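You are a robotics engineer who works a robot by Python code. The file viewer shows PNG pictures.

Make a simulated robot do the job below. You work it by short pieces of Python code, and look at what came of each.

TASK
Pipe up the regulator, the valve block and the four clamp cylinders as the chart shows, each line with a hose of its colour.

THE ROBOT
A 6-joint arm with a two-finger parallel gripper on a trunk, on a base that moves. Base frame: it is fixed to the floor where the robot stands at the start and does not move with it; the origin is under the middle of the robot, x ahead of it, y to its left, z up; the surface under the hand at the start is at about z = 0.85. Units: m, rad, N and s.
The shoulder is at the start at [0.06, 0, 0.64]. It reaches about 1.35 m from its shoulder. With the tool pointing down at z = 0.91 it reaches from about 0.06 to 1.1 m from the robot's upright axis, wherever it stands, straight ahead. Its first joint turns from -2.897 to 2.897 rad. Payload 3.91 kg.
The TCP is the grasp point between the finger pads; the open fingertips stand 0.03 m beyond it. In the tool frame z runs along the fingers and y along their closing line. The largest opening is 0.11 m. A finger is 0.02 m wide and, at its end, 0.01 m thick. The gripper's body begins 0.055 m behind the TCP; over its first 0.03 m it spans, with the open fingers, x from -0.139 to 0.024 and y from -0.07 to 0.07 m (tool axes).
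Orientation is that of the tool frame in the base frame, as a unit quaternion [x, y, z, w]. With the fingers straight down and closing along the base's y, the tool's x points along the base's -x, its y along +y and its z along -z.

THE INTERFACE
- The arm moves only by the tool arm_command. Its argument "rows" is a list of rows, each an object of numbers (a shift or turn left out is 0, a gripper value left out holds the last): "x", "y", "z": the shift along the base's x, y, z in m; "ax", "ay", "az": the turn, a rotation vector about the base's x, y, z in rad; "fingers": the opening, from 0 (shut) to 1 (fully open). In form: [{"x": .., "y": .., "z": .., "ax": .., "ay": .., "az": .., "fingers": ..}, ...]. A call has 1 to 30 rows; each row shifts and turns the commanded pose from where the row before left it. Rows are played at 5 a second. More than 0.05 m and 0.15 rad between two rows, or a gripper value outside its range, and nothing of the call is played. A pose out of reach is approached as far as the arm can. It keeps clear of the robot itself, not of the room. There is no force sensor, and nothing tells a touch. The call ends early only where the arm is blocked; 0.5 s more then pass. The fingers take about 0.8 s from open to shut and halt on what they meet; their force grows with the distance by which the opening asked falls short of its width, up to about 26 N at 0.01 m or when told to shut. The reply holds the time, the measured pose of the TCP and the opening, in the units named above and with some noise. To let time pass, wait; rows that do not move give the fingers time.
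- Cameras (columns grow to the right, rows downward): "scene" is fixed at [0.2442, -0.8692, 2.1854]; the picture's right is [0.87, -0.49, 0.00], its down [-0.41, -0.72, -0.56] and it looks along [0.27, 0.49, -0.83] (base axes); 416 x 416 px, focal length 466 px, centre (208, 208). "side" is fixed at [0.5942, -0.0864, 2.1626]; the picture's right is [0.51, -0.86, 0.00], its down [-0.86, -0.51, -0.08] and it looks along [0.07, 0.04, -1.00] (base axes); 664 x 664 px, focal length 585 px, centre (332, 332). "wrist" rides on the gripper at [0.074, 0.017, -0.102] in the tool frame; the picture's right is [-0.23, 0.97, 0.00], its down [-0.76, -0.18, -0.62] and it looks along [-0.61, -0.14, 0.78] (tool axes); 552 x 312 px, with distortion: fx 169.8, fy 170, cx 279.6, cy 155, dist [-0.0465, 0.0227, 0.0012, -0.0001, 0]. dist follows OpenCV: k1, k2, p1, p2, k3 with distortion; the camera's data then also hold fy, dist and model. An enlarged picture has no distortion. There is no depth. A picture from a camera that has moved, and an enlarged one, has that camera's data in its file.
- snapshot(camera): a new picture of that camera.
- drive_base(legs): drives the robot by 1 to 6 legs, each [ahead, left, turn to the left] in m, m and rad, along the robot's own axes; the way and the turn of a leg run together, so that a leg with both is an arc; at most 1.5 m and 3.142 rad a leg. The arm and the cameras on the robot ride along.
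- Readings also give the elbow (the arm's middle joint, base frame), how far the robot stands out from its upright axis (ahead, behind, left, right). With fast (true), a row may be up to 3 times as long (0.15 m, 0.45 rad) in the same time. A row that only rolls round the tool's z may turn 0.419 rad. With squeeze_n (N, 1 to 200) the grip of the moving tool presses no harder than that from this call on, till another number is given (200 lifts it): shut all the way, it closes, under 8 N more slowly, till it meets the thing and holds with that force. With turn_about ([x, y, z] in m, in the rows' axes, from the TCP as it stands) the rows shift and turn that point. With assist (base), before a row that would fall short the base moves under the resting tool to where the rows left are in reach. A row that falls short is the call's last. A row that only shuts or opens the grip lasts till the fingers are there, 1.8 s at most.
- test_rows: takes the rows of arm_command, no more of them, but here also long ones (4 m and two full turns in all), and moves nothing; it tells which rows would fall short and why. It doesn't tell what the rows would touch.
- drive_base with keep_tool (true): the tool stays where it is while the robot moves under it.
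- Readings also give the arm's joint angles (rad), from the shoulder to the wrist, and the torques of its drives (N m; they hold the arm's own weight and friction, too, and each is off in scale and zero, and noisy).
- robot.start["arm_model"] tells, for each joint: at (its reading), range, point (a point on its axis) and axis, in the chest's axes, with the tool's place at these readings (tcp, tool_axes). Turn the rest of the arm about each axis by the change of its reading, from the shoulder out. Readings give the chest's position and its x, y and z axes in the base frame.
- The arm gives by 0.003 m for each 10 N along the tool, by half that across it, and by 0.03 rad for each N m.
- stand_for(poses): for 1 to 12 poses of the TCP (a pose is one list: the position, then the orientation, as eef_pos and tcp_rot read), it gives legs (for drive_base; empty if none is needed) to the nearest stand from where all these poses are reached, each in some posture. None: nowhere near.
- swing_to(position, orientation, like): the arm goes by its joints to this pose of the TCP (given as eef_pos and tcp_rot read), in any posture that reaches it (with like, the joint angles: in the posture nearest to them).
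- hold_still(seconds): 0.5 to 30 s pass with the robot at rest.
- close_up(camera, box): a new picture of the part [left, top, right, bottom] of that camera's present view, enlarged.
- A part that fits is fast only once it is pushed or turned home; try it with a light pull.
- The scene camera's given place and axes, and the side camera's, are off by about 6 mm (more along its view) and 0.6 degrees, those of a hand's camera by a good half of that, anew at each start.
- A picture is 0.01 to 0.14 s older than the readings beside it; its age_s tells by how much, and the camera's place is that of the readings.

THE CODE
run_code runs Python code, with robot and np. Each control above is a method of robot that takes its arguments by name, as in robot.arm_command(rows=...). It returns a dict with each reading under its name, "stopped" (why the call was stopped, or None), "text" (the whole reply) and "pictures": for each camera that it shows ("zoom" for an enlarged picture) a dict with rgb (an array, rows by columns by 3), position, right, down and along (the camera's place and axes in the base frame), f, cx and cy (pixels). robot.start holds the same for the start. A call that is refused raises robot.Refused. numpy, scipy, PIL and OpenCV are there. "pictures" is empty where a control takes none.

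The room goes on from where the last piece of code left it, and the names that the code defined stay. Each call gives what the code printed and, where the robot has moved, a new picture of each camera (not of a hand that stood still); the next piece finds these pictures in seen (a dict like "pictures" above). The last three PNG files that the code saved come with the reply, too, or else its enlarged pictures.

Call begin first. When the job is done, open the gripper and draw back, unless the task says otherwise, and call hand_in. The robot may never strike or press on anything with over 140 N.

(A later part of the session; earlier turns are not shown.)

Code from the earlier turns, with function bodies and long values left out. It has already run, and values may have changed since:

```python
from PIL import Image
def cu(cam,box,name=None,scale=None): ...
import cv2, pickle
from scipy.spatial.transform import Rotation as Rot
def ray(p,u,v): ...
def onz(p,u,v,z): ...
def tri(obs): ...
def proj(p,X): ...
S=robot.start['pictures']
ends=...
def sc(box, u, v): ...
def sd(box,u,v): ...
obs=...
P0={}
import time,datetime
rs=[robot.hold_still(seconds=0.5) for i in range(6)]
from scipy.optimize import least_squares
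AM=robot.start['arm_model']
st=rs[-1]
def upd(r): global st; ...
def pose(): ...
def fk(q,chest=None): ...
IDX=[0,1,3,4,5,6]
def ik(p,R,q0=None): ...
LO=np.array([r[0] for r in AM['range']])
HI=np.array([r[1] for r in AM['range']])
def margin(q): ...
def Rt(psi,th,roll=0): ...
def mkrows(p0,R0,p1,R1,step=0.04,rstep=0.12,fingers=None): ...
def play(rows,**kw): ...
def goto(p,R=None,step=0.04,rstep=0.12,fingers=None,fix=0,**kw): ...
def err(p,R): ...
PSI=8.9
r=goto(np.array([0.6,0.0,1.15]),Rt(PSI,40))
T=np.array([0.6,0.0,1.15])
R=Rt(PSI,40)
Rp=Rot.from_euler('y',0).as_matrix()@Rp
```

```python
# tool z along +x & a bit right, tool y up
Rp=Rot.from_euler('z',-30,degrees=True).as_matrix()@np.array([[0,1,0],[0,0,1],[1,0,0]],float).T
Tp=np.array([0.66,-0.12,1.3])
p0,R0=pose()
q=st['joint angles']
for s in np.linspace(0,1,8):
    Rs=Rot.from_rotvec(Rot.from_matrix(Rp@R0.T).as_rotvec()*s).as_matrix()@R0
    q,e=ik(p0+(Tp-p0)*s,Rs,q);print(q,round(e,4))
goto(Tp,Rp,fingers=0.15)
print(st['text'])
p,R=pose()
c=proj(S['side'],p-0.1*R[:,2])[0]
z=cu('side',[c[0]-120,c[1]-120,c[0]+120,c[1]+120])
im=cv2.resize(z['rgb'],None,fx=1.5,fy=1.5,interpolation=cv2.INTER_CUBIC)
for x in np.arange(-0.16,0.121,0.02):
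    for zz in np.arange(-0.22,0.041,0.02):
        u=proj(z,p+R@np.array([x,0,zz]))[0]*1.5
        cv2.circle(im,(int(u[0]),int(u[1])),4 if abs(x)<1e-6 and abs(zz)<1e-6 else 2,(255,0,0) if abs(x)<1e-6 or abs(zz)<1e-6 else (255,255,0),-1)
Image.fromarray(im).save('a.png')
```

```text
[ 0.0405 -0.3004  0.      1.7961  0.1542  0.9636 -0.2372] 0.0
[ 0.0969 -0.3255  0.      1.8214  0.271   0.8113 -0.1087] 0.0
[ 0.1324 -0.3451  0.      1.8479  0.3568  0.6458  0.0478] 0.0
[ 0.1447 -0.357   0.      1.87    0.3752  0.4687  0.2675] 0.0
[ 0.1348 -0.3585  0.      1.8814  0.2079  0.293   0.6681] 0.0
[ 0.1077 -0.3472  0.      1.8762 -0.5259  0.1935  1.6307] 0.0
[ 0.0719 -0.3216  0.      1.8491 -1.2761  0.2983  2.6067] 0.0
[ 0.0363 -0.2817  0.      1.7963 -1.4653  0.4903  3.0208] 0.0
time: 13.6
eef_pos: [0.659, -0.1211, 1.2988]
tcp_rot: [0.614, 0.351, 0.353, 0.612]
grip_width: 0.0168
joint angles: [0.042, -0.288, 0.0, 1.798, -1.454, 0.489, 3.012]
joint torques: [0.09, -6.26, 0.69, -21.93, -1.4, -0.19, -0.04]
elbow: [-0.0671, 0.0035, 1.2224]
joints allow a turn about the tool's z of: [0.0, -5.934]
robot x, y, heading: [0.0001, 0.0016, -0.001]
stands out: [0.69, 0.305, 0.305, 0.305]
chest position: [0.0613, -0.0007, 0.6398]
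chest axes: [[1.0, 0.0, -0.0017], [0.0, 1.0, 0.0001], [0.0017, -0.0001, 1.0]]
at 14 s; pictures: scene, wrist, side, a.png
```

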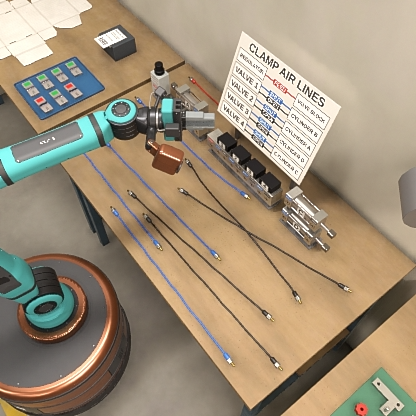

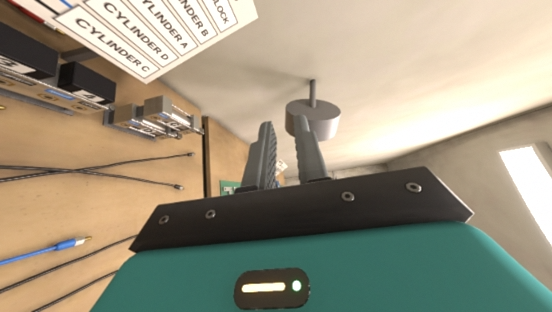

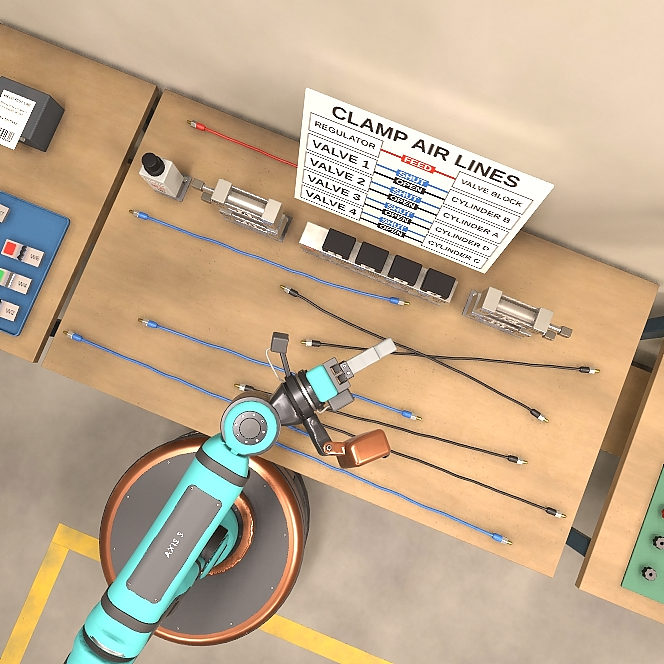

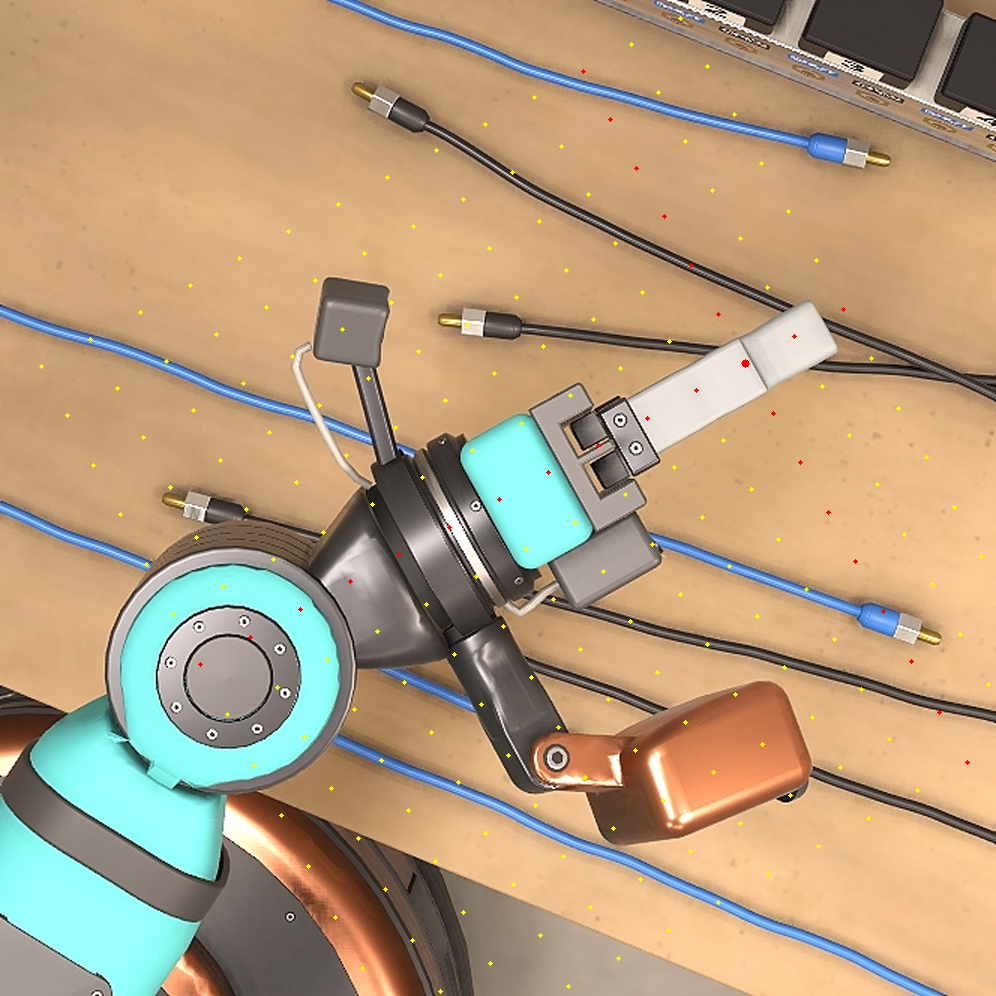

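```python
def chk(p1,R1,p0=None,R0=None,q=None,n=10,verbose=False):
    if p0 is None: p0,R0=pose()
    q=np.array(st['joint angles'] if q is None else q)
    dv=Rot.from_matrix(R1@R0.T).as_rotvec();m=9;e=0;w=9
    for s in np.linspace(0,1,n+1)[1:]:
        q,ee=ik(p0+(np.array(p1)-p0)*s,Rot.from_rotvec(dv*s).as_matrix()@R0,q);m=min(m,margin(q));e=max(e,ee);w=min(w,abs(q[5]))
        if verbose: print(q,ee)
    return q,m,e,w
goto(np.array([0.6,-0.05,1.2]),Rt(PSI,45),fingers=1.0)
print(st['joint angles'])
goto(np.array([0.70,-0.06,1.0]),Rt(PSI,45))
print(st['text'])
def wz(X,zoom=6,cam='wrist',base=None):
    # enlarged picture about world point X
    if base is None: base=robot.snapshot(camera=cam)['pictures'][cam]
    H,W=base['rgb'].shape[:2]
    c=proj(base,X)[0];w=W/zoom/2;h=H/zoom/2
    cx=np.clip(c[0],w,W-w);cy=np.clip(c[1],h,H-h)
    return robot.close_up(camera=cam,box=[int(round(cx-w)),int(round(cy-h)),int(round(cx+w)),int(round(cy+h))])['pictures']['zoom']
def show(p,name,scale=2,rot=True):
    im=p['rgb'] if isinstance(p,dict) else p
    im=cv2.resize(im,None,fx=scale,fy=scale,interpolation=cv2.INTER_CUBIC)
    if rot: im=im[::-1,::-1]
    Image.fromarray(np.ascontiguousarray(im)).save(name)
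z=wz(P0['2O'],6);show(z,'a.png');print({a:b for a,b in z.items() if a!='rgb'},z['rgb'].shape)
z=wz(P0['2O'],2);show(z,'b.png')
```

```text
[0.18, -0.304, 0.0, 1.723, 0.281, 0.986, -0.412]
time: 19.5
eef_pos: [0.7, -0.0602, 1.0005]
tcp_rot: [-0.072, 0.921, 0.031, 0.382]
grip_width: 0.1103
joint angles: [0.164, -0.148, 0.0, 1.96, 0.401, 0.606, -0.564]
joint torques: [0.03, -13.77, 0.66, -21.81, -0.3, -0.77, 0.11]
elbow: [0.0185, 0.0073, 1.2331]
joints allow a turn about the tool's z of: [3.491, -2.443]
robot x, y, heading: [0.0001, 0.0016, -0.001]
stands out: [0.766, 0.305, 0.305, 0.305]
chest position: [0.0617, -0.0007, 0.6397]
chest axes: [[1.0, 0.0, -0.0023], [0.0, 1.0, 0.0002], [0.0023, -0.0002, 1.0]]
{'position': array([ 0.5744, -0.0606,  1.02  ]), 'right': array([0.0105, 0.9866, 0.1625]), 'down': array([ 0.1227, -0.1626,  0.979 ]), 'along': array([ 0.9924,  0.0097, -0.1228]), 'f': 1008.1, 'cx': 285.6, 'cy': 402.7, 'age_s': 0.032} (315, 552, 3)
at 20 s; pictures: scene, wrist, side, a.png, b.png
```

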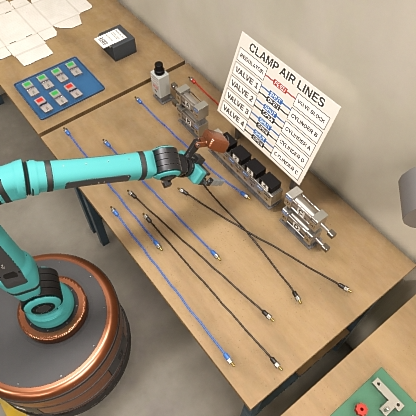

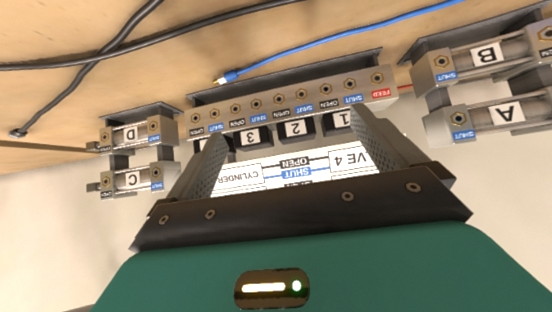

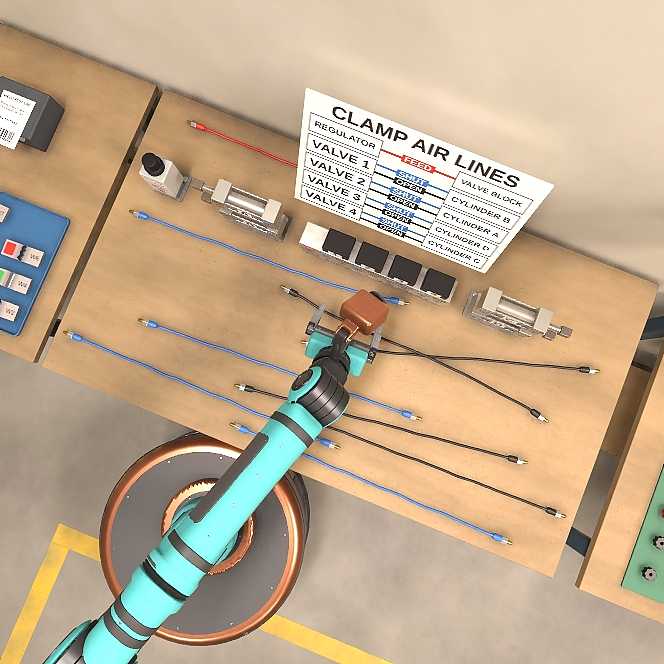

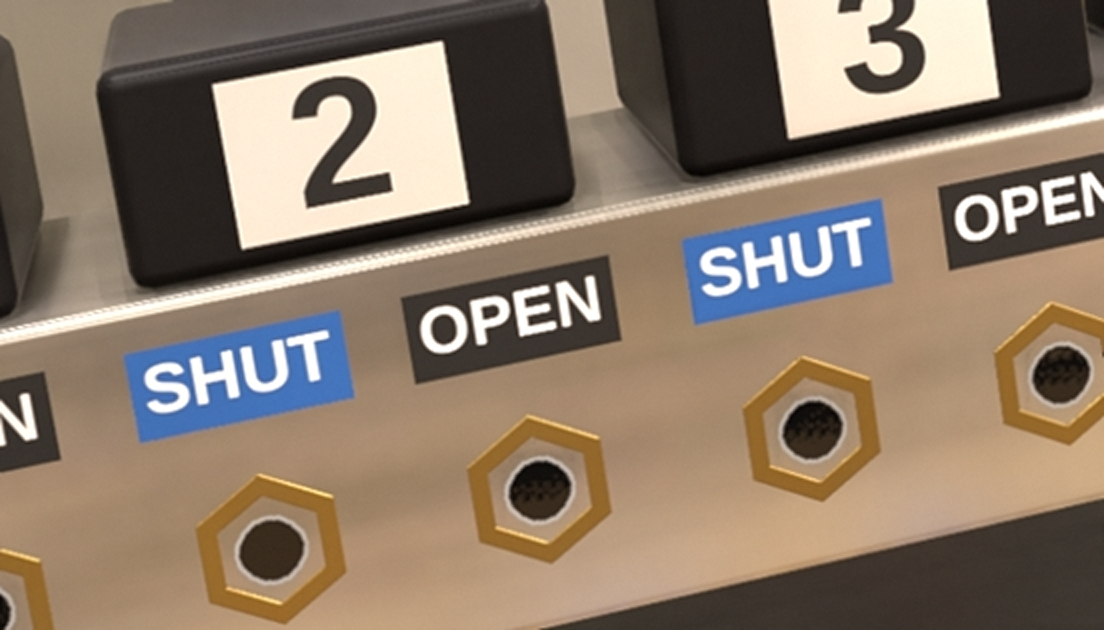

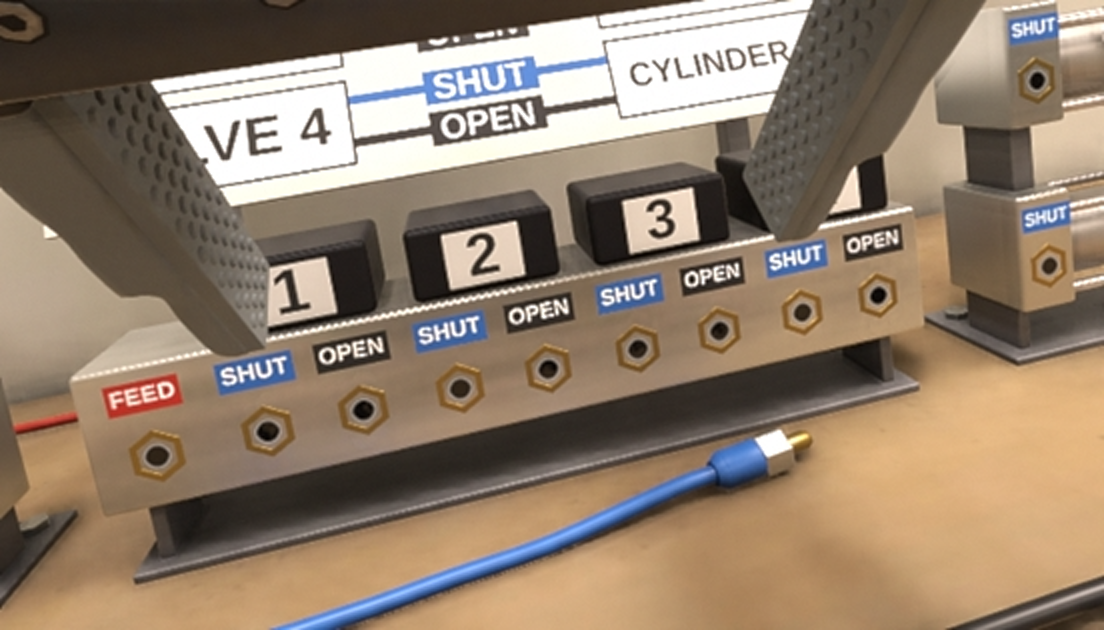

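```python
from scipy import ndimage as ndi
def axes(psi=None):
    a=np.radians(PSI if psi is None else psi);return np.array([np.cos(a),np.sin(a),0]),np.array([-np.sin(a),np.cos(a),0]),np.array([0,0,1.])
N,Lf,UP=axes()
def rectify(p,C,a,b,half,res):
    g=np.arange(-half,half+res/2,res);U,V=np.meshgrid(g,g)
    X=C+U.reshape(-1,1)*a+V.reshape(-1,1)*b
    uv=proj(p,X)-0.5
    return cv2.remap(p['rgb'],uv[:,0].reshape(U.shape).astype(np.float32),uv[:,1].reshape(U.shape).astype(np.float32),cv2.INTER_CUBIC,borderMode=cv2.BORDER_REPLICATE),g
def find_port(p,C,search=0.012):
    res=0.0002;half=search+0.010
    im,g=rectify(p,C,-Lf,-UP,half,res)
    gr=im.astype(np.float32).mean(2)
    k=np.arange(-35,36)*res;r=np.hypot(*np.meshgrid(k,k))
    t=np.where(r<0.0039,0,1).astype(np.float32)
    m=cv2.matchTemplate(gr,t[4:-4,4:-4],cv2.TM_CCOEFF_NORMED)
    o=(len(g)-m.shape[0])//2;gg=g[o:o+m.shape[0]]
    m[np.hypot(*np.meshgrid(gg,gg))>search]=-1
    iy,ix=np.unravel_index(m.argmax(),m.shape);c=np.array([gg[ix],gg[iy]]);sc_=m.max()
    gs=ndi.gaussian_filter(gr,1)
    ang=np.linspace(0,2*np.pi,48,endpoint=False);rr=np.arange(0.0028,0.0052,0.00005)
    for it in range(2):
        xs=c[0]+np.cos(ang)[:,None]*rr;ys=c[1]+np.sin(ang)[:,None]*rr
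        v=ndi.map_coordinates(gs,[(ys-g[0])/res,(xs-g[0])/res],order=3)
        d=np.gradient(v,axis=1);j=d.argmax(1)
        pts=np.stack([xs[np.arange(48),j],ys[np.arange(48),j]],1)
        s=least_squares(lambda x:(np.hypot(*(pts-x[:2]).T)-x[2])*1000,[c[0],c[1],0.004],loss='soft_l1',f_scale=0.05,x_scale=0.001)
        c=s.x[:2]
    X=C-Lf*c[0]-UP*c[1]
    cv2.circle(im,(int(round((c[0]-g[0])/res*16)),int(round((c[1]-g[0])/res*16))),int(s.x[2]/res*16),(0,255,0),1,cv2.LINE_AA,4)
    return dict(X=X,uv=proj(p,X)[0],score=float(sc_),r=s.x[2],rms=float(np.median(np.abs(s.fun))),im=im)
def montage(ims,name,cols=6,size=180):
    rows=int(np.ceil(len(ims)/cols));M=np.zeros((rows*size,cols*size,3),np.uint8)
    for i,(t,im) in enumerate(ims):
        a=cv2.resize(im,(size,size),interpolation=cv2.INTER_AREA if im.shape[0]>size else cv2.INTER_CUBIC);cv2.putText(a,t,(3,15),0,0.5,(255,0,255),1,cv2.LINE_AA)
        M[i//cols*size:(i//cols+1)*size,i%cols*size:(i%cols+1)*size]=a
    Image.fromarray(M).save(name)
P1={k:onz(*o[1],0.988 if k[0] in 'AC' else (0.912 if k=='R' else 0.905)) for k,o in obs.items()}
base=robot.snapshot(camera='wrist')['pictures']['wrist']
ims=[]
t0=time.time()
for k,X in P1.items():
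    c=proj(base,X)[0]
    if not(15<c[0]<537 and 15<c[1]<297): continue
    z=wz(X,6,base=base);d=find_port(z,X,0.015);ims.append((k,d['im']));print(k,X,(d['X']-X)*1000,round(d['score'],2),round(d['r']*1000,2),round(d['rms'],3))
print(time.time()-t0)
montage(ims,'a.png')
```

```text
AS [0.7943 0.1844 0.988 ] [-0.683   4.3617 -4.7511] 0.9 4.04 0.05
BS [0.7939 0.1844 0.905 ] [-0.78    4.9808 -6.2052] 0.89 4.05 0.05
F [0.8082 0.0983 0.905 ] [-0.829   5.2937 -3.5771] 0.89 4.07 0.027
1S [0.814  0.0584 0.905 ] [-0.8692  5.5506 -3.8101] 0.9 4.05 0.05
1O [0.8193 0.0228 0.905 ] [-0.8659  5.5298 -4.1138] 0.91 4.04 0.041
2S [ 0.8254 -0.0148  0.905 ] [-0.9051  5.78   -4.5616] 0.89 4.07 0.032
2O [ 0.8309 -0.0506  0.905 ] [-0.9401  6.0035 -4.9543] 0.89 4.04 0.047
3S [ 0.8365 -0.0883  0.905 ] [-0.9548  6.097  -5.2509] 0.91 4.04 0.047
3O [ 0.842 -0.124  0.905] [-0.9902  6.3234 -5.5488] 0.91 4.05 0.049
4S [ 0.848  -0.1613  0.905 ] [-0.9424  6.0181 -6.0845] 0.89 4.07 0.038
4O [ 0.8528 -0.1967  0.905 ] [-0.9587  6.1223 -6.1549] 0.92 4.03 0.038
CS [ 0.8652 -0.2814  0.988 ] [-0.9428  6.0205 -8.9961] 0.88 4.01 0.059
CO [ 0.8822 -0.3881  0.988 ] [ -0.9021   5.7604 -10.1218] 0.88 4.05 0.048
DS [ 0.8656 -0.2809  0.905 ] [ -0.882    5.6323 -10.9038] 0.89 4.04 0.046
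DO [ 0.8816 -0.388   0.905 ] [ -1.0604   6.7715 -11.7167] 0.89 4.04 0.047
5.510031223297119
at 20 s; pictures: a.png
```

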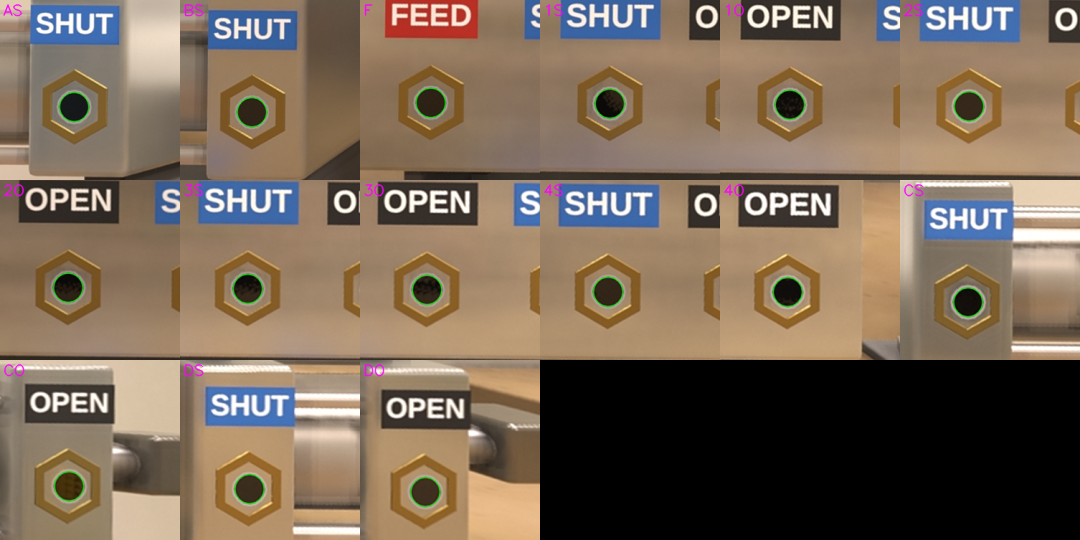

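```python
O=np.array([0.824,-0.012,0.0])
def W(d,s,z): return O-N*d+Lf*s+UP*z
def DS_(X): X=np.array(X)-O; return np.array([-X@N,X@Lf,X[2]])
handpoly=np.array([(0,312),(85,312),(115,255),(125,245),(152,198),(160,190),(200,128),(225,125),(232,150),(225,185),(370,165),(345,125),(345,98),(368,98),(440,155),(480,215),(552,280),(552,312)],np.float32)
VIEWS=[]
def collect(P,search=0.015):
    base=robot.snapshot(camera='wrist')['pictures']['wrist']
    v=dict(p=np.array(st['eef_pos']),q=np.array(st['tcp_rot']),j=np.array(st['joint angles']),cpos=np.array(base['position']),cR=np.stack([base['right'],base['down'],base['along']],1),obs={})
    for k,X in P.items():
        if (X-base['position'])@base['along']<0.05: continue
        c=proj(base,X)[0]
        if not(15<c[0]<537 and 15<c[1]<297): continue
        if cv2.pointPolygonTest(handpoly,(float(c[0]),float(c[1])),True)>-4: continue
        dd=X-base['position']
        if dd@N/np.linalg.norm(dd)<0.55 or np.linalg.norm(dd)>0.5: continue
        z=wz(X,6,base=base);d=find_port(z,X,search)
        if d['score']>0.8 and d['rms']<0.12 and 0.0036<d['r']<0.0045:
            v['obs'][k]=np.array([(d['uv'][0]-z['cx'])/z['f'],(d['uv'][1]-z['cy'])/z['f']])
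    VIEWS.append(v);return v
P1={k:X+Lf*0.005-UP*0.005 for k,X in P1.items()}
print(list(collect(P1)['obs']))
for d,s,z,dpsi,th,roll in [(0.13,-0.25,1.0,0,45,0),(0.14,-0.36,1.06,15,40,20),(0.16,-0.2,1.08,-30,30,0),(0.16,-0.05,1.08,30,30,0),(0.13,0.0,1.0,0,45,-30),(0.13,0.1,1.0,0,45,30),(0.13,0.25,1.0,0,50,0)]:
    T=W(d,s,z);R=Rt(PSI+dpsi,th,roll);q,m,e,w=chk(T,R)
    if m<0.1 or e>1e-3 or w<0.25: print('skip',q,m,e,w);continue
    goto(T,R);print(err(T,R),list(collect(P1)['obs']))
```

```text
['AS', 'BS', 'F', '1S', '1O', '2S', '2O', '3S', '3O', '4S', '4O', 'CS', 'CO', 'DS']
(array([-2.0428, -0.1977, -0.8   ]), array([ 0.1103, -0.0455, -0.165 ])) ['1S', '1O', '2S', '2O', '3S', '3O', '4S', '4O', 'CS', 'DS', 'DO']
(array([-0.0814, -0.175 , -1.1   ]), array([-0.0693, -0.0949,  0.1469])) ['3S', '3O', '4S', '4O', 'CS', 'CO', 'DS', 'DO']
(array([ 1.7315,  0.7456, -0.1   ]), array([-0.1397,  0.2007, -0.0625])) ['3S', '3O', '4S', '4O', 'CS', 'CO', 'DS', 'DO']
(array([-0.1619,  0.8517,  1.1   ]), array([ 0.3448,  0.0164, -0.0045])) ['F', '1S', '1O', '2S', '2O', '3S', '3O', '4S', '4O', 'CS', 'DS']
(array([ 0.5348, -1.5876, -1.2   ]), array([-0.194 , -0.2059, -0.1594])) ['BS', '2S', '2O', '3S', '3O', '4S', '4O', 'CS', 'DS']
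(array([-0.4942, -0.2836,  0.9   ]), array([0.0034, 0.3459, 0.0394])) ['AO', 'AS', 'BO', 'BS', 'F', '1S', '4O']
(array([-0.8876,  3.9224, -1.9   ]), array([-0.1073, -0.1046,  0.0345])) ['R', 'AO', 'AS', 'BO', 'BS', 'F', '1S', '1O', '2S', '2O', '3S']
at 35 s; pictures: scene, wrist, side, 150_zoom.png, 151_zoom.png, 152_zoom.png
```

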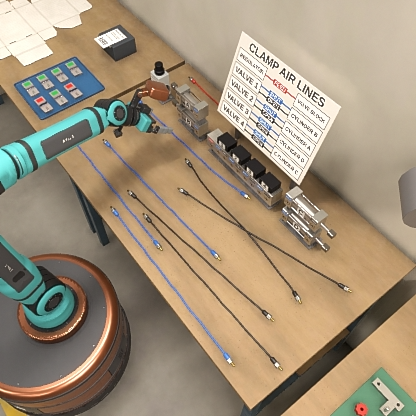

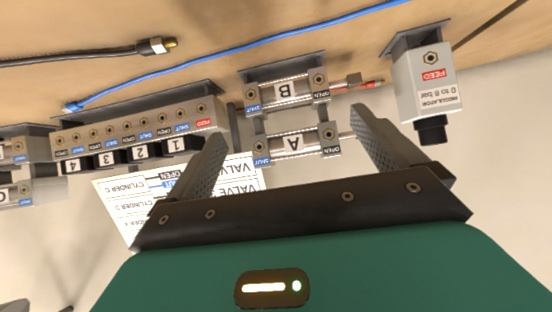

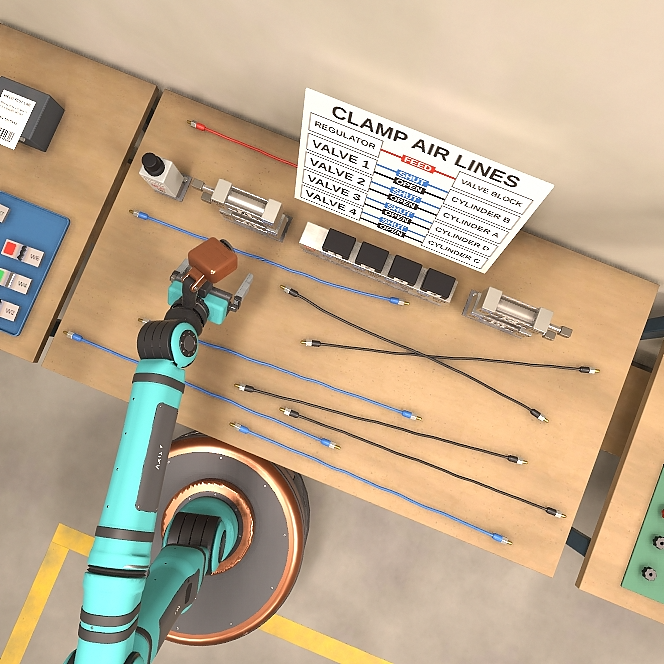

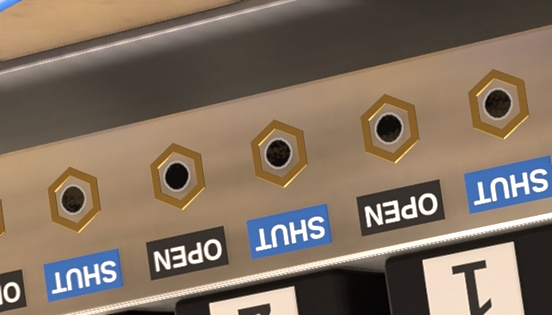

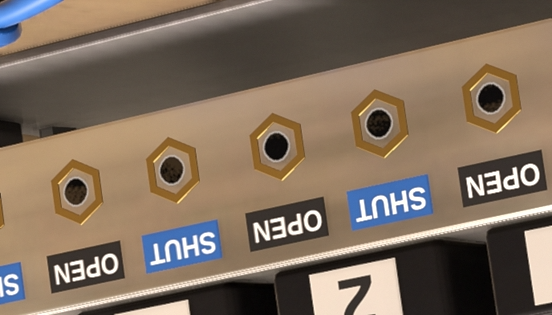

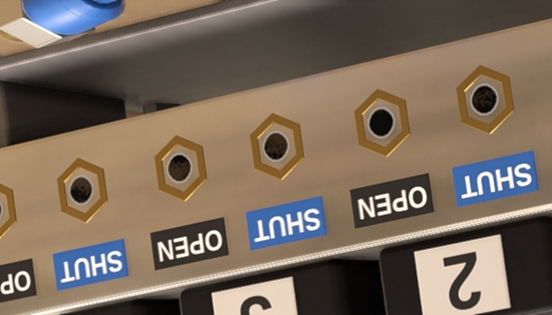

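```python
for d,s,z,dpsi,th,roll in [(0.14,0.42,1.04,0,45,0),(0.16,0.36,1.1,25,30,0),(0.16,0.40,1.06,-20,35,-20),(0.09,0.33,0.97,0,45,0),(0.09,0.15,0.96,0,45,0),(0.09,0.0,0.96,0,45,0),(0.09,-0.15,0.96,0,45,0),(0.09,-0.33,0.96,0,45,0),(0.2,-0.15,1.02,0,20,0),(0.2,0.15,1.02,0,20,0)]:
    T=W(d,s,z);R=Rt(PSI+dpsi,th,roll);q,m,e,w=chk(T,R)
    if m<0.1 or e>1e-3 or w<0.25: print('skip',q,m,e,w);continue
    goto(T,R);print(err(T,R),list(collect(P1)['obs']))
# nominal camera in tool
Rs=[];ts=[]
for v in VIEWS:
    R=Rot.from_quat(v['q']).as_matrix();Rs.append(Rot.from_matrix(R.T@v['cR']).as_quat(canonical=True));ts.append(R.T@(v['cpos']-v['p']))
RC0=Rot.from_quat(Rs).mean().as_matrix();TC0=np.mean(ts,0);print(RC0,TC0,np.std(ts,0))
keys=list(P1)
def camof(v,x):
    Rc=Rot.from_matrix(v['cR']).as_matrix()
    return v['cpos']+Rc@x[3:6],Rc@Rot.from_rotvec(x[:3]).as_matrix()
def resid(x,per=False):
    out=[]
    for v in VIEWS:
        c,Rc=camof(v,x);o=[]
        for k,uv in v['obs'].items():
            i=keys.index(k);Y=Rc.T@(x[6+3*i:9+3*i]-c);o.append((Y[:2]/Y[2]-uv)*np.linalg.norm(Y)*Y[2]/np.linalg.norm(Y)*1000)
        out.append(np.array(o).reshape(-1,2))
    return out if per else np.concatenate(out).ravel()
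x0=np.r_[np.zeros(6),np.concatenate([P1[k] for k in keys])]
s=least_squares(resid,x0,x_scale=0.001);xs=s.x
print('rot deg',np.degrees(xs[:3]),'t mm',xs[3:6]*1000,'rms',np.sqrt(np.mean(s.fun**2)))
for o in resid(xs,True): print(len(o),o.mean(0),o.std(0))
P2={k:xs[6+3*i:9+3*i] for i,k in enumerate(keys)}
for k in keys: print(k,P2[k],DS_(P2[k]))
```

```text
(array([-1.1073, -2.1837,  1.7   ]), array([ 0.031 , -0.1578,  0.0427])) ['R', 'AS', 'BO', 'BS', 'F', '1S']
(array([ 1.1693,  0.8881, -0.3   ]), array([0.2999, 0.0434, 0.0035])) ['R', 'AS', 'BO', 'BS', 'F', '1S', '1O']
(array([-0.0423, -0.9303, -0.4   ]), array([0.1374, 0.0955, 0.1246])) ['R', 'AO', 'AS', 'BO', 'BS']
(array([-0.0292, -2.2028,  0.5   ]), array([-0.4373,  0.1682, -0.385 ])) ['R', 'AO', 'BO', 'F', '1S', '1O']
(array([-0.6771,  2.53  , -0.2   ]), array([ 0.6679, -0.1523,  0.3133])) ['BO', 'BS', 'F', '2S', '2O', '3S', '3O', '4S']
(array([ 1.0164, -1.7761, -0.7   ]), array([-0.2081,  0.186 , -0.0427])) ['AS', 'BS', 'F', '1O', '2S', '2O', '3S', '4S', '4O', 'CS', 'DS']
(array([-1.3902, -1.1821,  0.4   ]), array([-0.2081,  0.186 , -0.0427])) ['F', '1S', '1O', '2S', '2O', '3O', '4S', '4O', 'CO', 'DO']
(array([1.862 , 1.2507, 0.9   ]), array([ 0.1365, -0.1496,  0.0864])) ['3S', '3O', '4S', '4O', 'DS', 'DO']
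(array([-2.5146,  2.2361, -0.3   ]), array([-0.0472, -0.2328,  0.0614])) ['AS', 'BS', 'F', '2O', '3S', '3O', '4S', '4O', 'DS']
(array([ 1.8985, -0.8519, -0.7   ]), array([ 0.0455, -0.2256,  0.1938])) ['R', 'BS', 'F', '1S', '1O', '4O']
[[-0.2277 -0.7617 -0.6065]
 [ 0.9737 -0.1779 -0.1422]
 [ 0.0004 -0.623   0.7822]] [ 0.0738  0.0181 -0.1017] [0.0008 0.0008 0.0009]
rot deg [-0.4322 -0.2681 -0.4388] t mm [-3.6989 -1.4552  2.639 ] rms 0.6380502292624121
14 [-0.217  -0.3045] [0.3519 0.1615]
11 [-0.0483 -0.2585] [0.2667 0.1575]
8 [1.3724 1.3123] [0.267  0.0896]
8 [0.359  0.1338] [0.0891 0.3519]
11 [-0.1437  0.8083] [0.1201 0.1043]
9 [0.0671 0.055 ] [0.227  0.5236]
7 [ 0.0616 -0.6433] [0.1474 0.2255]
11 [-0.5239 -0.3147] [0.269  0.1338]
6 [0.1307 1.313 ] [0.5807 0.0395]
7 [ 0.0418 -0.3555] [0.2933 0.102 ]
5 [ 1.0643 -0.36  ] [0.2885 0.0379]
6 [-0.7925  0.3381] [0.941  0.3157]
8 [0.2348 0.0007] [0.134  0.3038]
11 [0.1644 0.5539] [0.4129 0.2364]
10 [-0.7686 -0.2055] [0.3295 0.1912]
6 [-0.4144 -0.5071] [0.2243 0.1063]
9 [-0.0618 -1.2761] [0.2616 0.3536]
6 [ 0.2374 -0.1698] [0.4913 0.0599]
R [0.7587 0.4456 0.8992] [-0.0063  0.4622  0.8992]
AO [0.7819 0.2913 0.9802] [-0.0053  0.3062  0.9802]
AS [0.7979 0.1846 0.9802] [-0.0046  0.1983  0.9802]
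BO [0.7823 0.2915 0.8949] [-0.0057  0.3064  0.8949]
BS [0.798  0.1846 0.895 ] [-0.0047  0.1983  0.895 ]
F [0.8107 0.098  0.8992] [-0.0039  0.1107  0.8992]
1S [0.8166 0.0585 0.8992] [-0.0036  0.0708  0.8992]
1O [0.8222 0.0231 0.8992] [-0.0036  0.0349  0.8992]
2S [ 0.8274 -0.0148  0.8992] [-0.0029 -0.0033  0.8992]
2O [ 0.8328 -0.0504  0.8993] [-0.0028 -0.0393  0.8993]
3S [ 0.8385 -0.0882  0.899 ] [-0.0025 -0.0775  0.899 ]
3O [ 0.8435 -0.1238  0.8992] [-0.002  -0.1135  0.8992]
4S [ 0.8492 -0.1613  0.8992] [-0.0017 -0.1514  0.8992]
4O [ 0.8543 -0.1969  0.8994] [-0.0013 -0.1874  0.8994]
CS [ 0.8674 -0.282   0.9796] [-0.0011 -0.2734  0.9796]
CO [ 0.8831 -0.3889  0.9797] [-0.0001 -0.3816  0.9797]
DS [ 0.8673 -0.2819  0.8951] [-0.001  -0.2733  0.8951]
DO [ 0.8826 -0.3884  0.8953] [ 0.0004 -0.381   0.8953]
at 54 s; pictures: scene, wrist, side, 245_zoom.png, 246_zoom.png, 247_zoom.png
```

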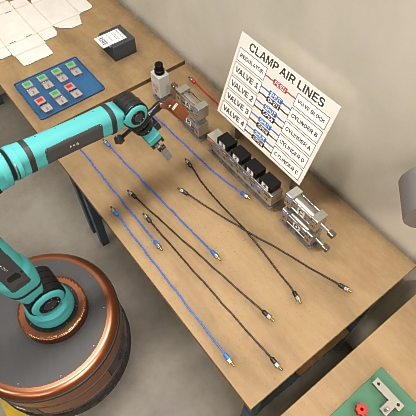

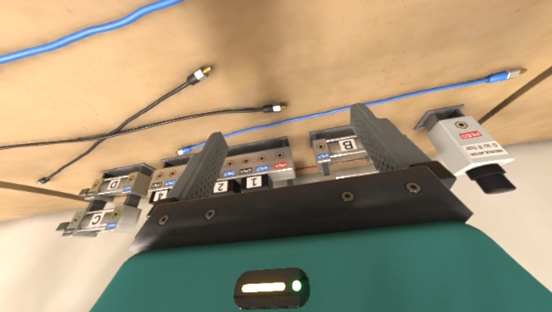

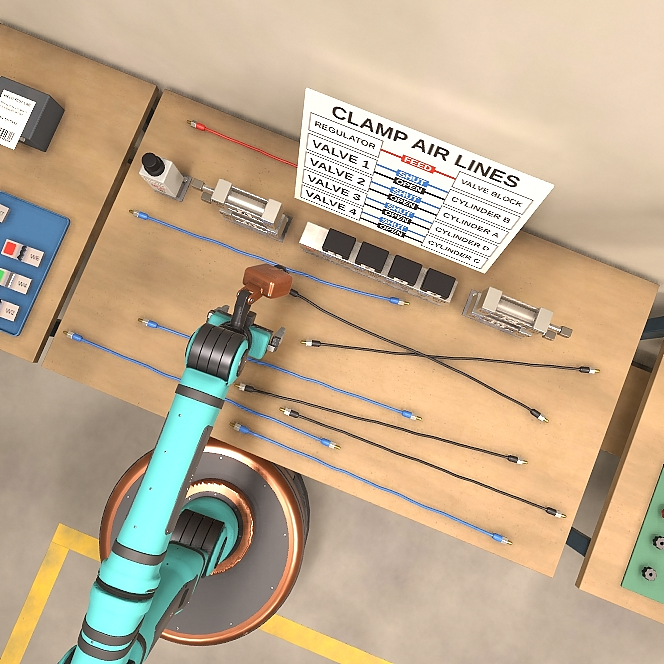

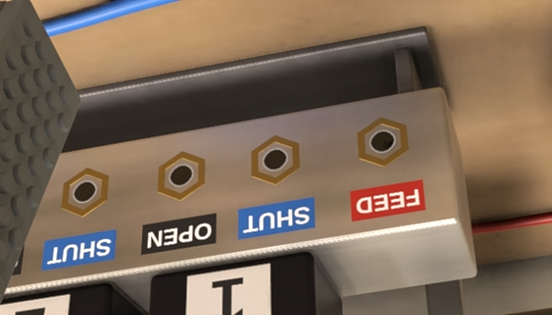

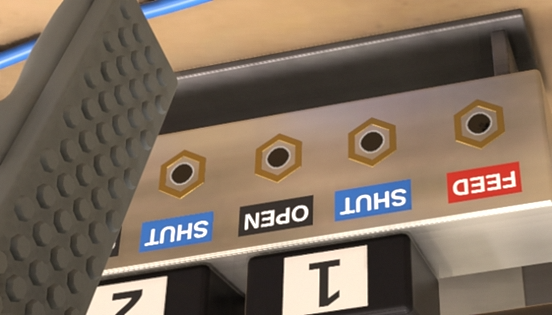

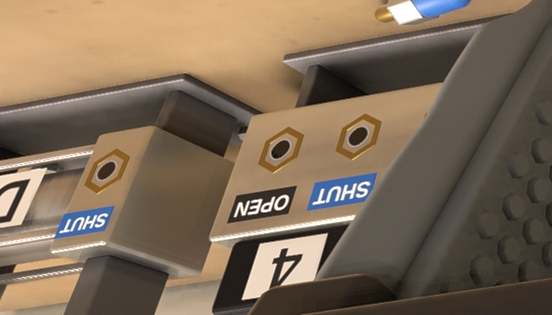

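```python
def resid2(x,sp=0.0008,sr=0.002,so=0.00005):
    out=[];n=6+3*len(keys)
    for j,v in enumerate(VIEWS):
        c,Rc=camof(v,x);e=x[n+6*j:n+6*j+6];c=c+e[3:];Rc=Rot.from_rotvec(e[:3]).as_matrix()@Rc
        for k,uv in v['obs'].items():
            i=keys.index(k);Y=Rc.T@(x[6+3*i:9+3*i]-c);out.append((Y[:2]/Y[2]-uv)*Y[2]/so)
        out.append(e[:3]/sr);out.append(e[3:]/sp)
    return np.concatenate(out)
s2=least_squares(resid2,np.r_[xs,np.zeros(6*len(VIEWS))],x_scale=0.001);x2=s2.x;n=6+3*len(keys)
print('rot deg',np.degrees(x2[:3]),'t mm',x2[3:6]*1000,'cost',s2.cost*2,len(s2.fun)-len(x2))
E=x2[n:].reshape(-1,6)
for j,v in enumerate(VIEWS):
    R=Rot.from_quat(v['q']).as_matrix();c,Rc=camof(v,x2)
    Rtool=Rot.from_matrix(v['cR']).as_matrix()@RC0.T
    d1_=v['p']-(v['cpos']-Rtool@TC0)
    print(np.round(E[j,:3]*1000,1),np.round(E[j,3:]*1000,1),'eef-cam',np.round(d1_*1000,1),np.round(Rot.from_matrix(R@Rtool.T).as_rotvec()*1000,1))
P2={k:x2[6+3*i:9+3*i] for i,k in enumerate(keys)}
A=np.array([P2[k] for k in keys]);co=np.polyfit(A[:,1],A[:,0],1);print(co,np.degrees(np.arctan(-co[0])),(A[:,0]-np.polyval(co,A[:,1]))*1000)
print(A[:,2])
# repeat test: back and forth
T=W(0.12,0.0,0.98);R=Rt(PSI,45);goto(T,R)
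for dy in [0.002,-0.002,0.002,-0.002,0.01,-0.01,0.0005,0.0005,0.0005,0.0005,-0.002]:
    play([dict(y=dy)])
    z=wz(P2['2O'],6);d=find_port(z,P2['2O'],0.012)
    print(dy,np.round((np.array(st['eef_pos'])-T)*1000,1),np.round((z['position']-R@TC0-T)*1000,1),np.round(np.array([(d['uv'][0]-z['cx']),(d['uv'][1]-z['cy'])])/z['f']*260,2),st['joint angles'])
```

```text
rot deg [-0.3342 -0.259  -0.3976] t mm [-3.3183  0.031   2.7844] cost 92.06380361961382 246
[-1.   1.2  0.5] [-0.2 -0.3  0. ] eef-cam [ 0.2 -0.7  0.1] [0.5 0.7 3.6]
[-0.8  0.5 -2.1] [-0.3  0.2 -0.2] eef-cam [-0.8  0.1  0.3] [-0.1 -1.3 -3.7]
[-0.1 -0.8  0.2] [0.3 0.5 1.6] eef-cam [-0.6 -0.   1.7] [0.  0.6 2.4]
[ 0.4 -0.2 -0.3] [ 0.6  0.3 -0.1] eef-cam [ 0.5  0.1 -1. ] [-0.2 -0.8  1.1]
[-0.8 -1.1 -1. ] [0.5 0.1 0.5] eef-cam [0.5 0.8 0.9] [-0.3 -1.3 -1.1]
[ 1.9 -0.5 -1.2] [ 0.  -0.   0.4] eef-cam [ 0.4 -1.1 -0.1] [ 1.1 -3.5 -1.6]
[ 1.  -0.4  0.5] [-0.   0.8 -0.8] eef-cam [ 0.8 -0.   0.2] [1.4 1.7 1.5]
[-0.3  0.3  1.1] [-0.3 -0.6 -0.3] eef-cam [-0.2  1.  -1.2] [ 0.3  0.5 -1.4]
[-0.5 -1.1  1.5] [ 0.6 -0.6  0.7] eef-cam [-0.  -0.9  1.4] [-1.1 -1.7 -1.3]
[ 0.6  0.6 -0.3] [ 0.  -0.   0.2] eef-cam [-0.2  0.8 -0.3] [-0.7 -1.7 -2.2]
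[-0.6  1.   1.3] [ 0.6  0.7 -0.4] eef-cam [ 0.9  0.9 -1.4] [-1.1  0.5  2.8]
[ 1.  -0.2 -0.3] [-1.7 -0.1  0.7] eef-cam [-1.8 -1.2  1.1] [ 0.3  0.2 -0.6]
[1.9 0.1 1.4] [ 0.2 -0.2  0.1] eef-cam [-0.3  0.4  0.7] [3.1 0.1 1.2]
[ 0.5 -0.6  0.4] [-0.3 -0.1  0.4] eef-cam [ 0.1 -0.4  0.4] [ 0.9  1.6 -0. ]
[-1.5  0.2 -0.9] [ 0.8 -0.3 -0.7] eef-cam [ 0.4 -0.5 -0.6] [-1.1  2.6 -1.4]
[-1.6  0.6 -0.7] [-0.2 -0.7 -0.5] eef-cam [ 0.1 -1.1  0.4] [-1.   0.6  1.7]
[ 0.8 -0.6 -1. ] [-1.   0.2 -1.4] eef-cam [-2.2  0.2 -1.7] [0.7 0.2 1.5]
[-0.5  0.1  0.5] [ 0.3  0.2 -0.2] eef-cam [ 0.7 -0.2 -0.9] [-0.2 -0.8  1.3]
[-0.1487  0.8259] 8.459116778320789 [-0.0671 -0.0897  0.0317  0.0346  0.0187  0.0241 -0.      0.0057  0.0493
  0.0352  0.0113  0.0132  0.0411  0.0181  0.0107 -0.0787 -0.0051 -0.0529]
[0.9    0.9811 0.9811 0.896  0.896  0.9    0.9    0.9    0.9    0.9
 0.8999 0.8999 0.8999 0.8999 0.9809 0.9809 0.8959 0.8959]
0.002 [-0.4  1.2  0.2] [0.2 1.1 0.7] [-26.93 -63.68] [0.101, -0.14, 0.0, 1.988, 0.339, 0.552, -0.469]
-0.002 [ 0.2 -0.6 -0.2] [-0.7  0.1 -0.2] [-25.23 -63.76] [0.105, -0.14, 0.0, 1.988, 0.344, 0.553, -0.478]
0.002 [-0.5  1.3  1.3] [-0.6  1.9  1.6] [-26.98 -63.59] [0.101, -0.14, 0.0, 1.988, 0.339, 0.552, -0.469]
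-0.002 [-0.1 -0.3  0.6] [-0.8  0.8  1.4] [-25.44 -63.99] [0.105, -0.14, 0.0, 1.988, 0.342, 0.553, -0.476]
0.01 [-0.2  9.7 -0.9] [-0.1 10.2 -0.2] [-34.86 -62.2 ] [0.086, -0.141, 0.0, 1.99, 0.318, 0.546, -0.442]
-0.01 [ 0.1 -1.5  1.1] [ 0.1 -1.7  1.3] [-24.88 -65.02] [0.106, -0.138, 0.0, 1.986, 0.346, 0.555, -0.48]
0.0005 [-0.4 -0.7  0.7] [-0.6  0.6  1.8] [-25.56 -64.37] [0.105, -0.14, 0.0, 1.988, 0.342, 0.553, -0.475]
0.0005 [-0.3 -0.4  0.5] [-0.4  0.9  1.6] [-25.88 -64.09] [0.103, -0.14, 0.0, 1.988, 0.34, 0.553, -0.475]
0.0005 [-0.3 -0.   0.2] [0.5 0.6 1.4] [-26.24 -63.82] [0.103, -0.14, 0.0, 1.988, 0.34, 0.553, -0.473]
0.0005 [-0.2  0.4 -0.1] [0.6 1.  1.2] [-26.57 -63.53] [0.103, -0.14, 0.0, 1.988, 0.34, 0.552, -0.473]
-0.002 [ 0.9 -0.4 -0.2] [ 0.8  0.9 -0.7] [-25.66 -63.61] [0.105, -0.138, 0.0, 1.988, 0.342, 0.552, -0.476]
at 61 s; pictures: scene, wrist, side, 276_zoom.png, 279_zoom.png, 282_zoom.png
```

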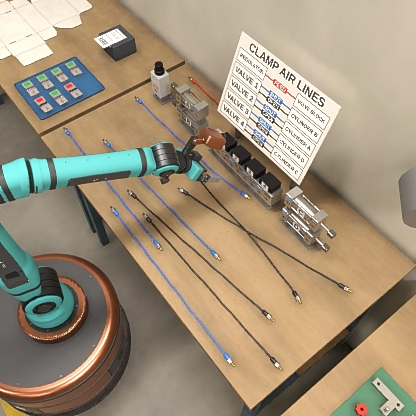

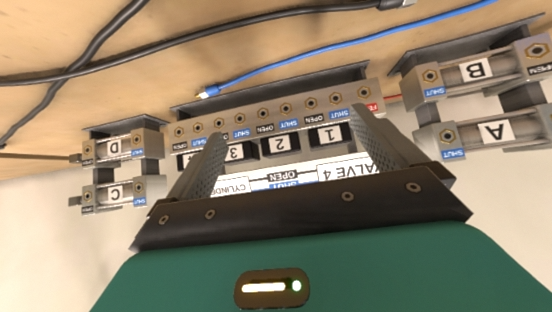

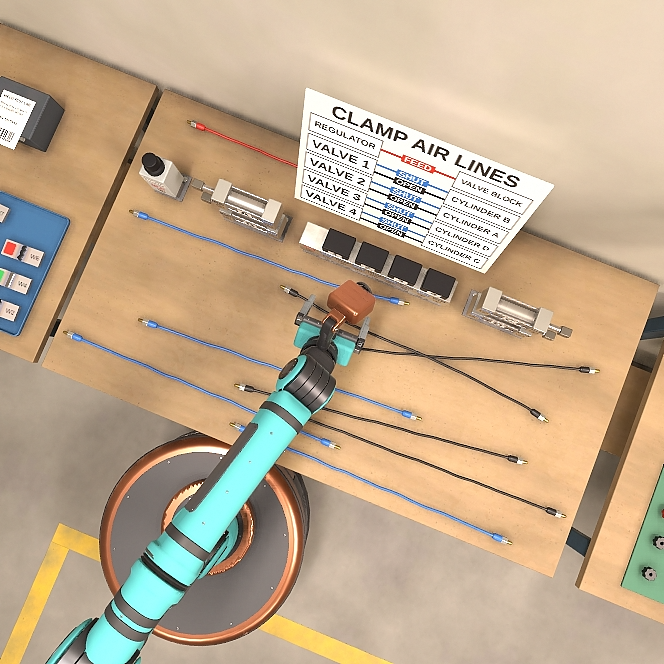

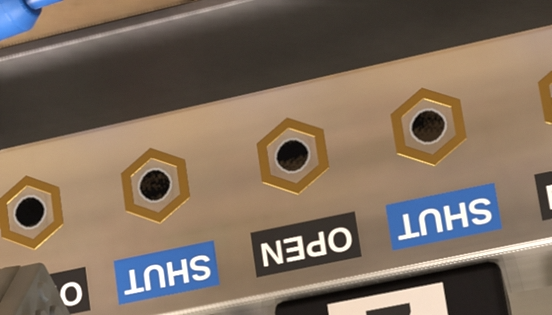

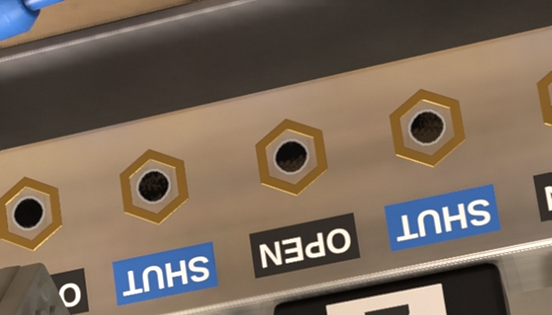

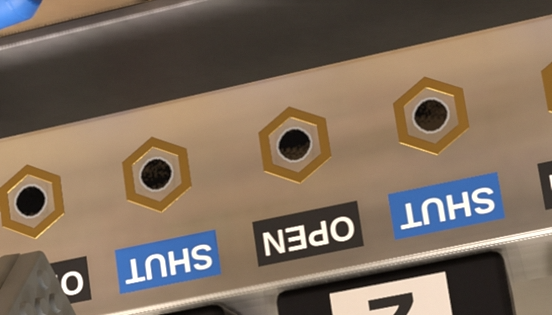

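```python
PSI=8.46;N,Lf,UP=axes();O=np.array([0.8259,0,0.])
PORT={k:P2[k].copy() for k in keys}
RC=RC0@Rot.from_rotvec(x2[:3]).as_matrix();TC=TC0+RC0@x2[3:6];HE=x2[:6].copy()
print(TC,{k:np.round(DS_(v),4).tolist() for k,v in PORT.items()})
CMD=[np.array([0.0,0,0]),None]
CMD=[W(0,0,0),None]
def sync():
    p,R=pose();CMD[0]=p.copy();CMD[1]=R.copy()
sync()
LOG=[]
def mv(p,R=None,step=0.04,rstep=0.12,fingers=None,check=True,**kw):
    p=np.array(p,float)
    if R is None: R=CMD[1]
    if check and (np.linalg.norm(p-CMD[0])>0.03 or Rot.from_matrix(R@CMD[1].T).magnitude()>0.1):
        q,m,e,w=chk(p,R)
        if m<0.04 or e>1e-3 or w<0.12: raise RuntimeError(f'path bad {q} margin {m} err {e} wrist {w}')
    rows=mkrows(CMD[0],CMD[1],p,R,step,rstep,fingers)
    try: r=play(rows,**kw)
    except RuntimeError:
        sync();raise
    CMD[0]=p.copy();CMD[1]=R.copy()
    e=err(p,R);LOG.append(np.r_[e[0],e[1]])
    return r
for i in range(8):
    mv(W(0.25,0.1+0.02*(i%2),1.15+0.02*(i//2%2)),Rt(PSI,45))
print(np.array(LOG));m=np.mean(LOG,0);print(m)
CMD[0]=CMD[0]+m[:3]/1000;CMD[1]=Rot.from_rotvec(np.radians(m[3:])).as_matrix()@CMD[1]
mv([0.40,0.45,1.25],Rt(30,20));print(LOG[-1])
ims=[];TIPZ={}
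allends={}
for k,(a,b) in ends.items():
    allends[k+'L']=onz(S['side'],*a,0.857);allends[k+'R']=onz(S['side'],*b,0.857)
allends['rL']=onz(S['side'],188,122,0.857)
for cam in ['side','scene']:
    ims=[]
    for k,X in allends.items():
        z=wz(X,6 if cam=='scene' else 10,cam,S[cam]);TIPZ[cam,k]=z
    
def mont2(cam,name):
    ims=[(k,TIPZ[cam,k]['rgb']) for k in allends];montage(ims,name,cols=5,size=220)
mont2('side','a.png');mont2('scene','b.png')
```

```text
[ 0.0728  0.0145 -0.0996] {'R': [0.0, 0.4516, 0.9], 'AO': [0.0, 0.2953, 0.9811], 'AS': [-0.0001, 0.1873, 0.9811], 'BO': [-0.0001, 0.2954, 0.896], 'BS': [-0.0001, 0.1873, 0.896], 'F': [-0.0001, 0.0992, 0.9], '1S': [-0.0, 0.0592, 0.9], '1O': [-0.0001, 0.0232, 0.9], '2S': [-0.0001, -0.0148, 0.9], '2O': [-0.0001, -0.0508, 0.9], '3S': [-0.0001, -0.0888, 0.8999], '3O': [-0.0001, -0.1248, 0.8999], '4S': [-0.0001, -0.1629, 0.8999], '4O': [-0.0001, -0.1989, 0.8999], 'CS': [-0.0001, -0.2849, 0.9809], 'CO': [0.0, -0.3928, 0.9809], 'DS': [-0.0, -0.2849, 0.8959], 'DO': [0.0, -0.3929, 0.8959]}
[[-1.1084  2.0678  1.      0.0216  0.3101  0.1276]
 [-0.166   1.1855 -0.2    -0.1459  0.2977 -0.0655]
 [-0.5084  1.3678 -0.6     0.0105  0.4592  0.123 ]
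 [-0.166   1.4855 -1.3    -0.0762  0.1966  0.0806]
 [-0.9084  1.2678 -0.9     0.0216  0.3101  0.1276]
 [-0.566   1.1855 -0.7    -0.084   0.3023  0.0839]
 [-0.8084 -0.5322  0.5     0.0216  0.3101  0.1276]
 [-1.166   0.7855 -0.3    -0.084   0.3023  0.0839]]
[-0.6747  1.1017 -0.3125 -0.0394  0.311   0.0861]
[ 0.6    -0.4    -0.5    -0.0667 -0.1713 -0.005 ]
at 72 s; pictures: scene, wrist, side, a.png, b.png
```

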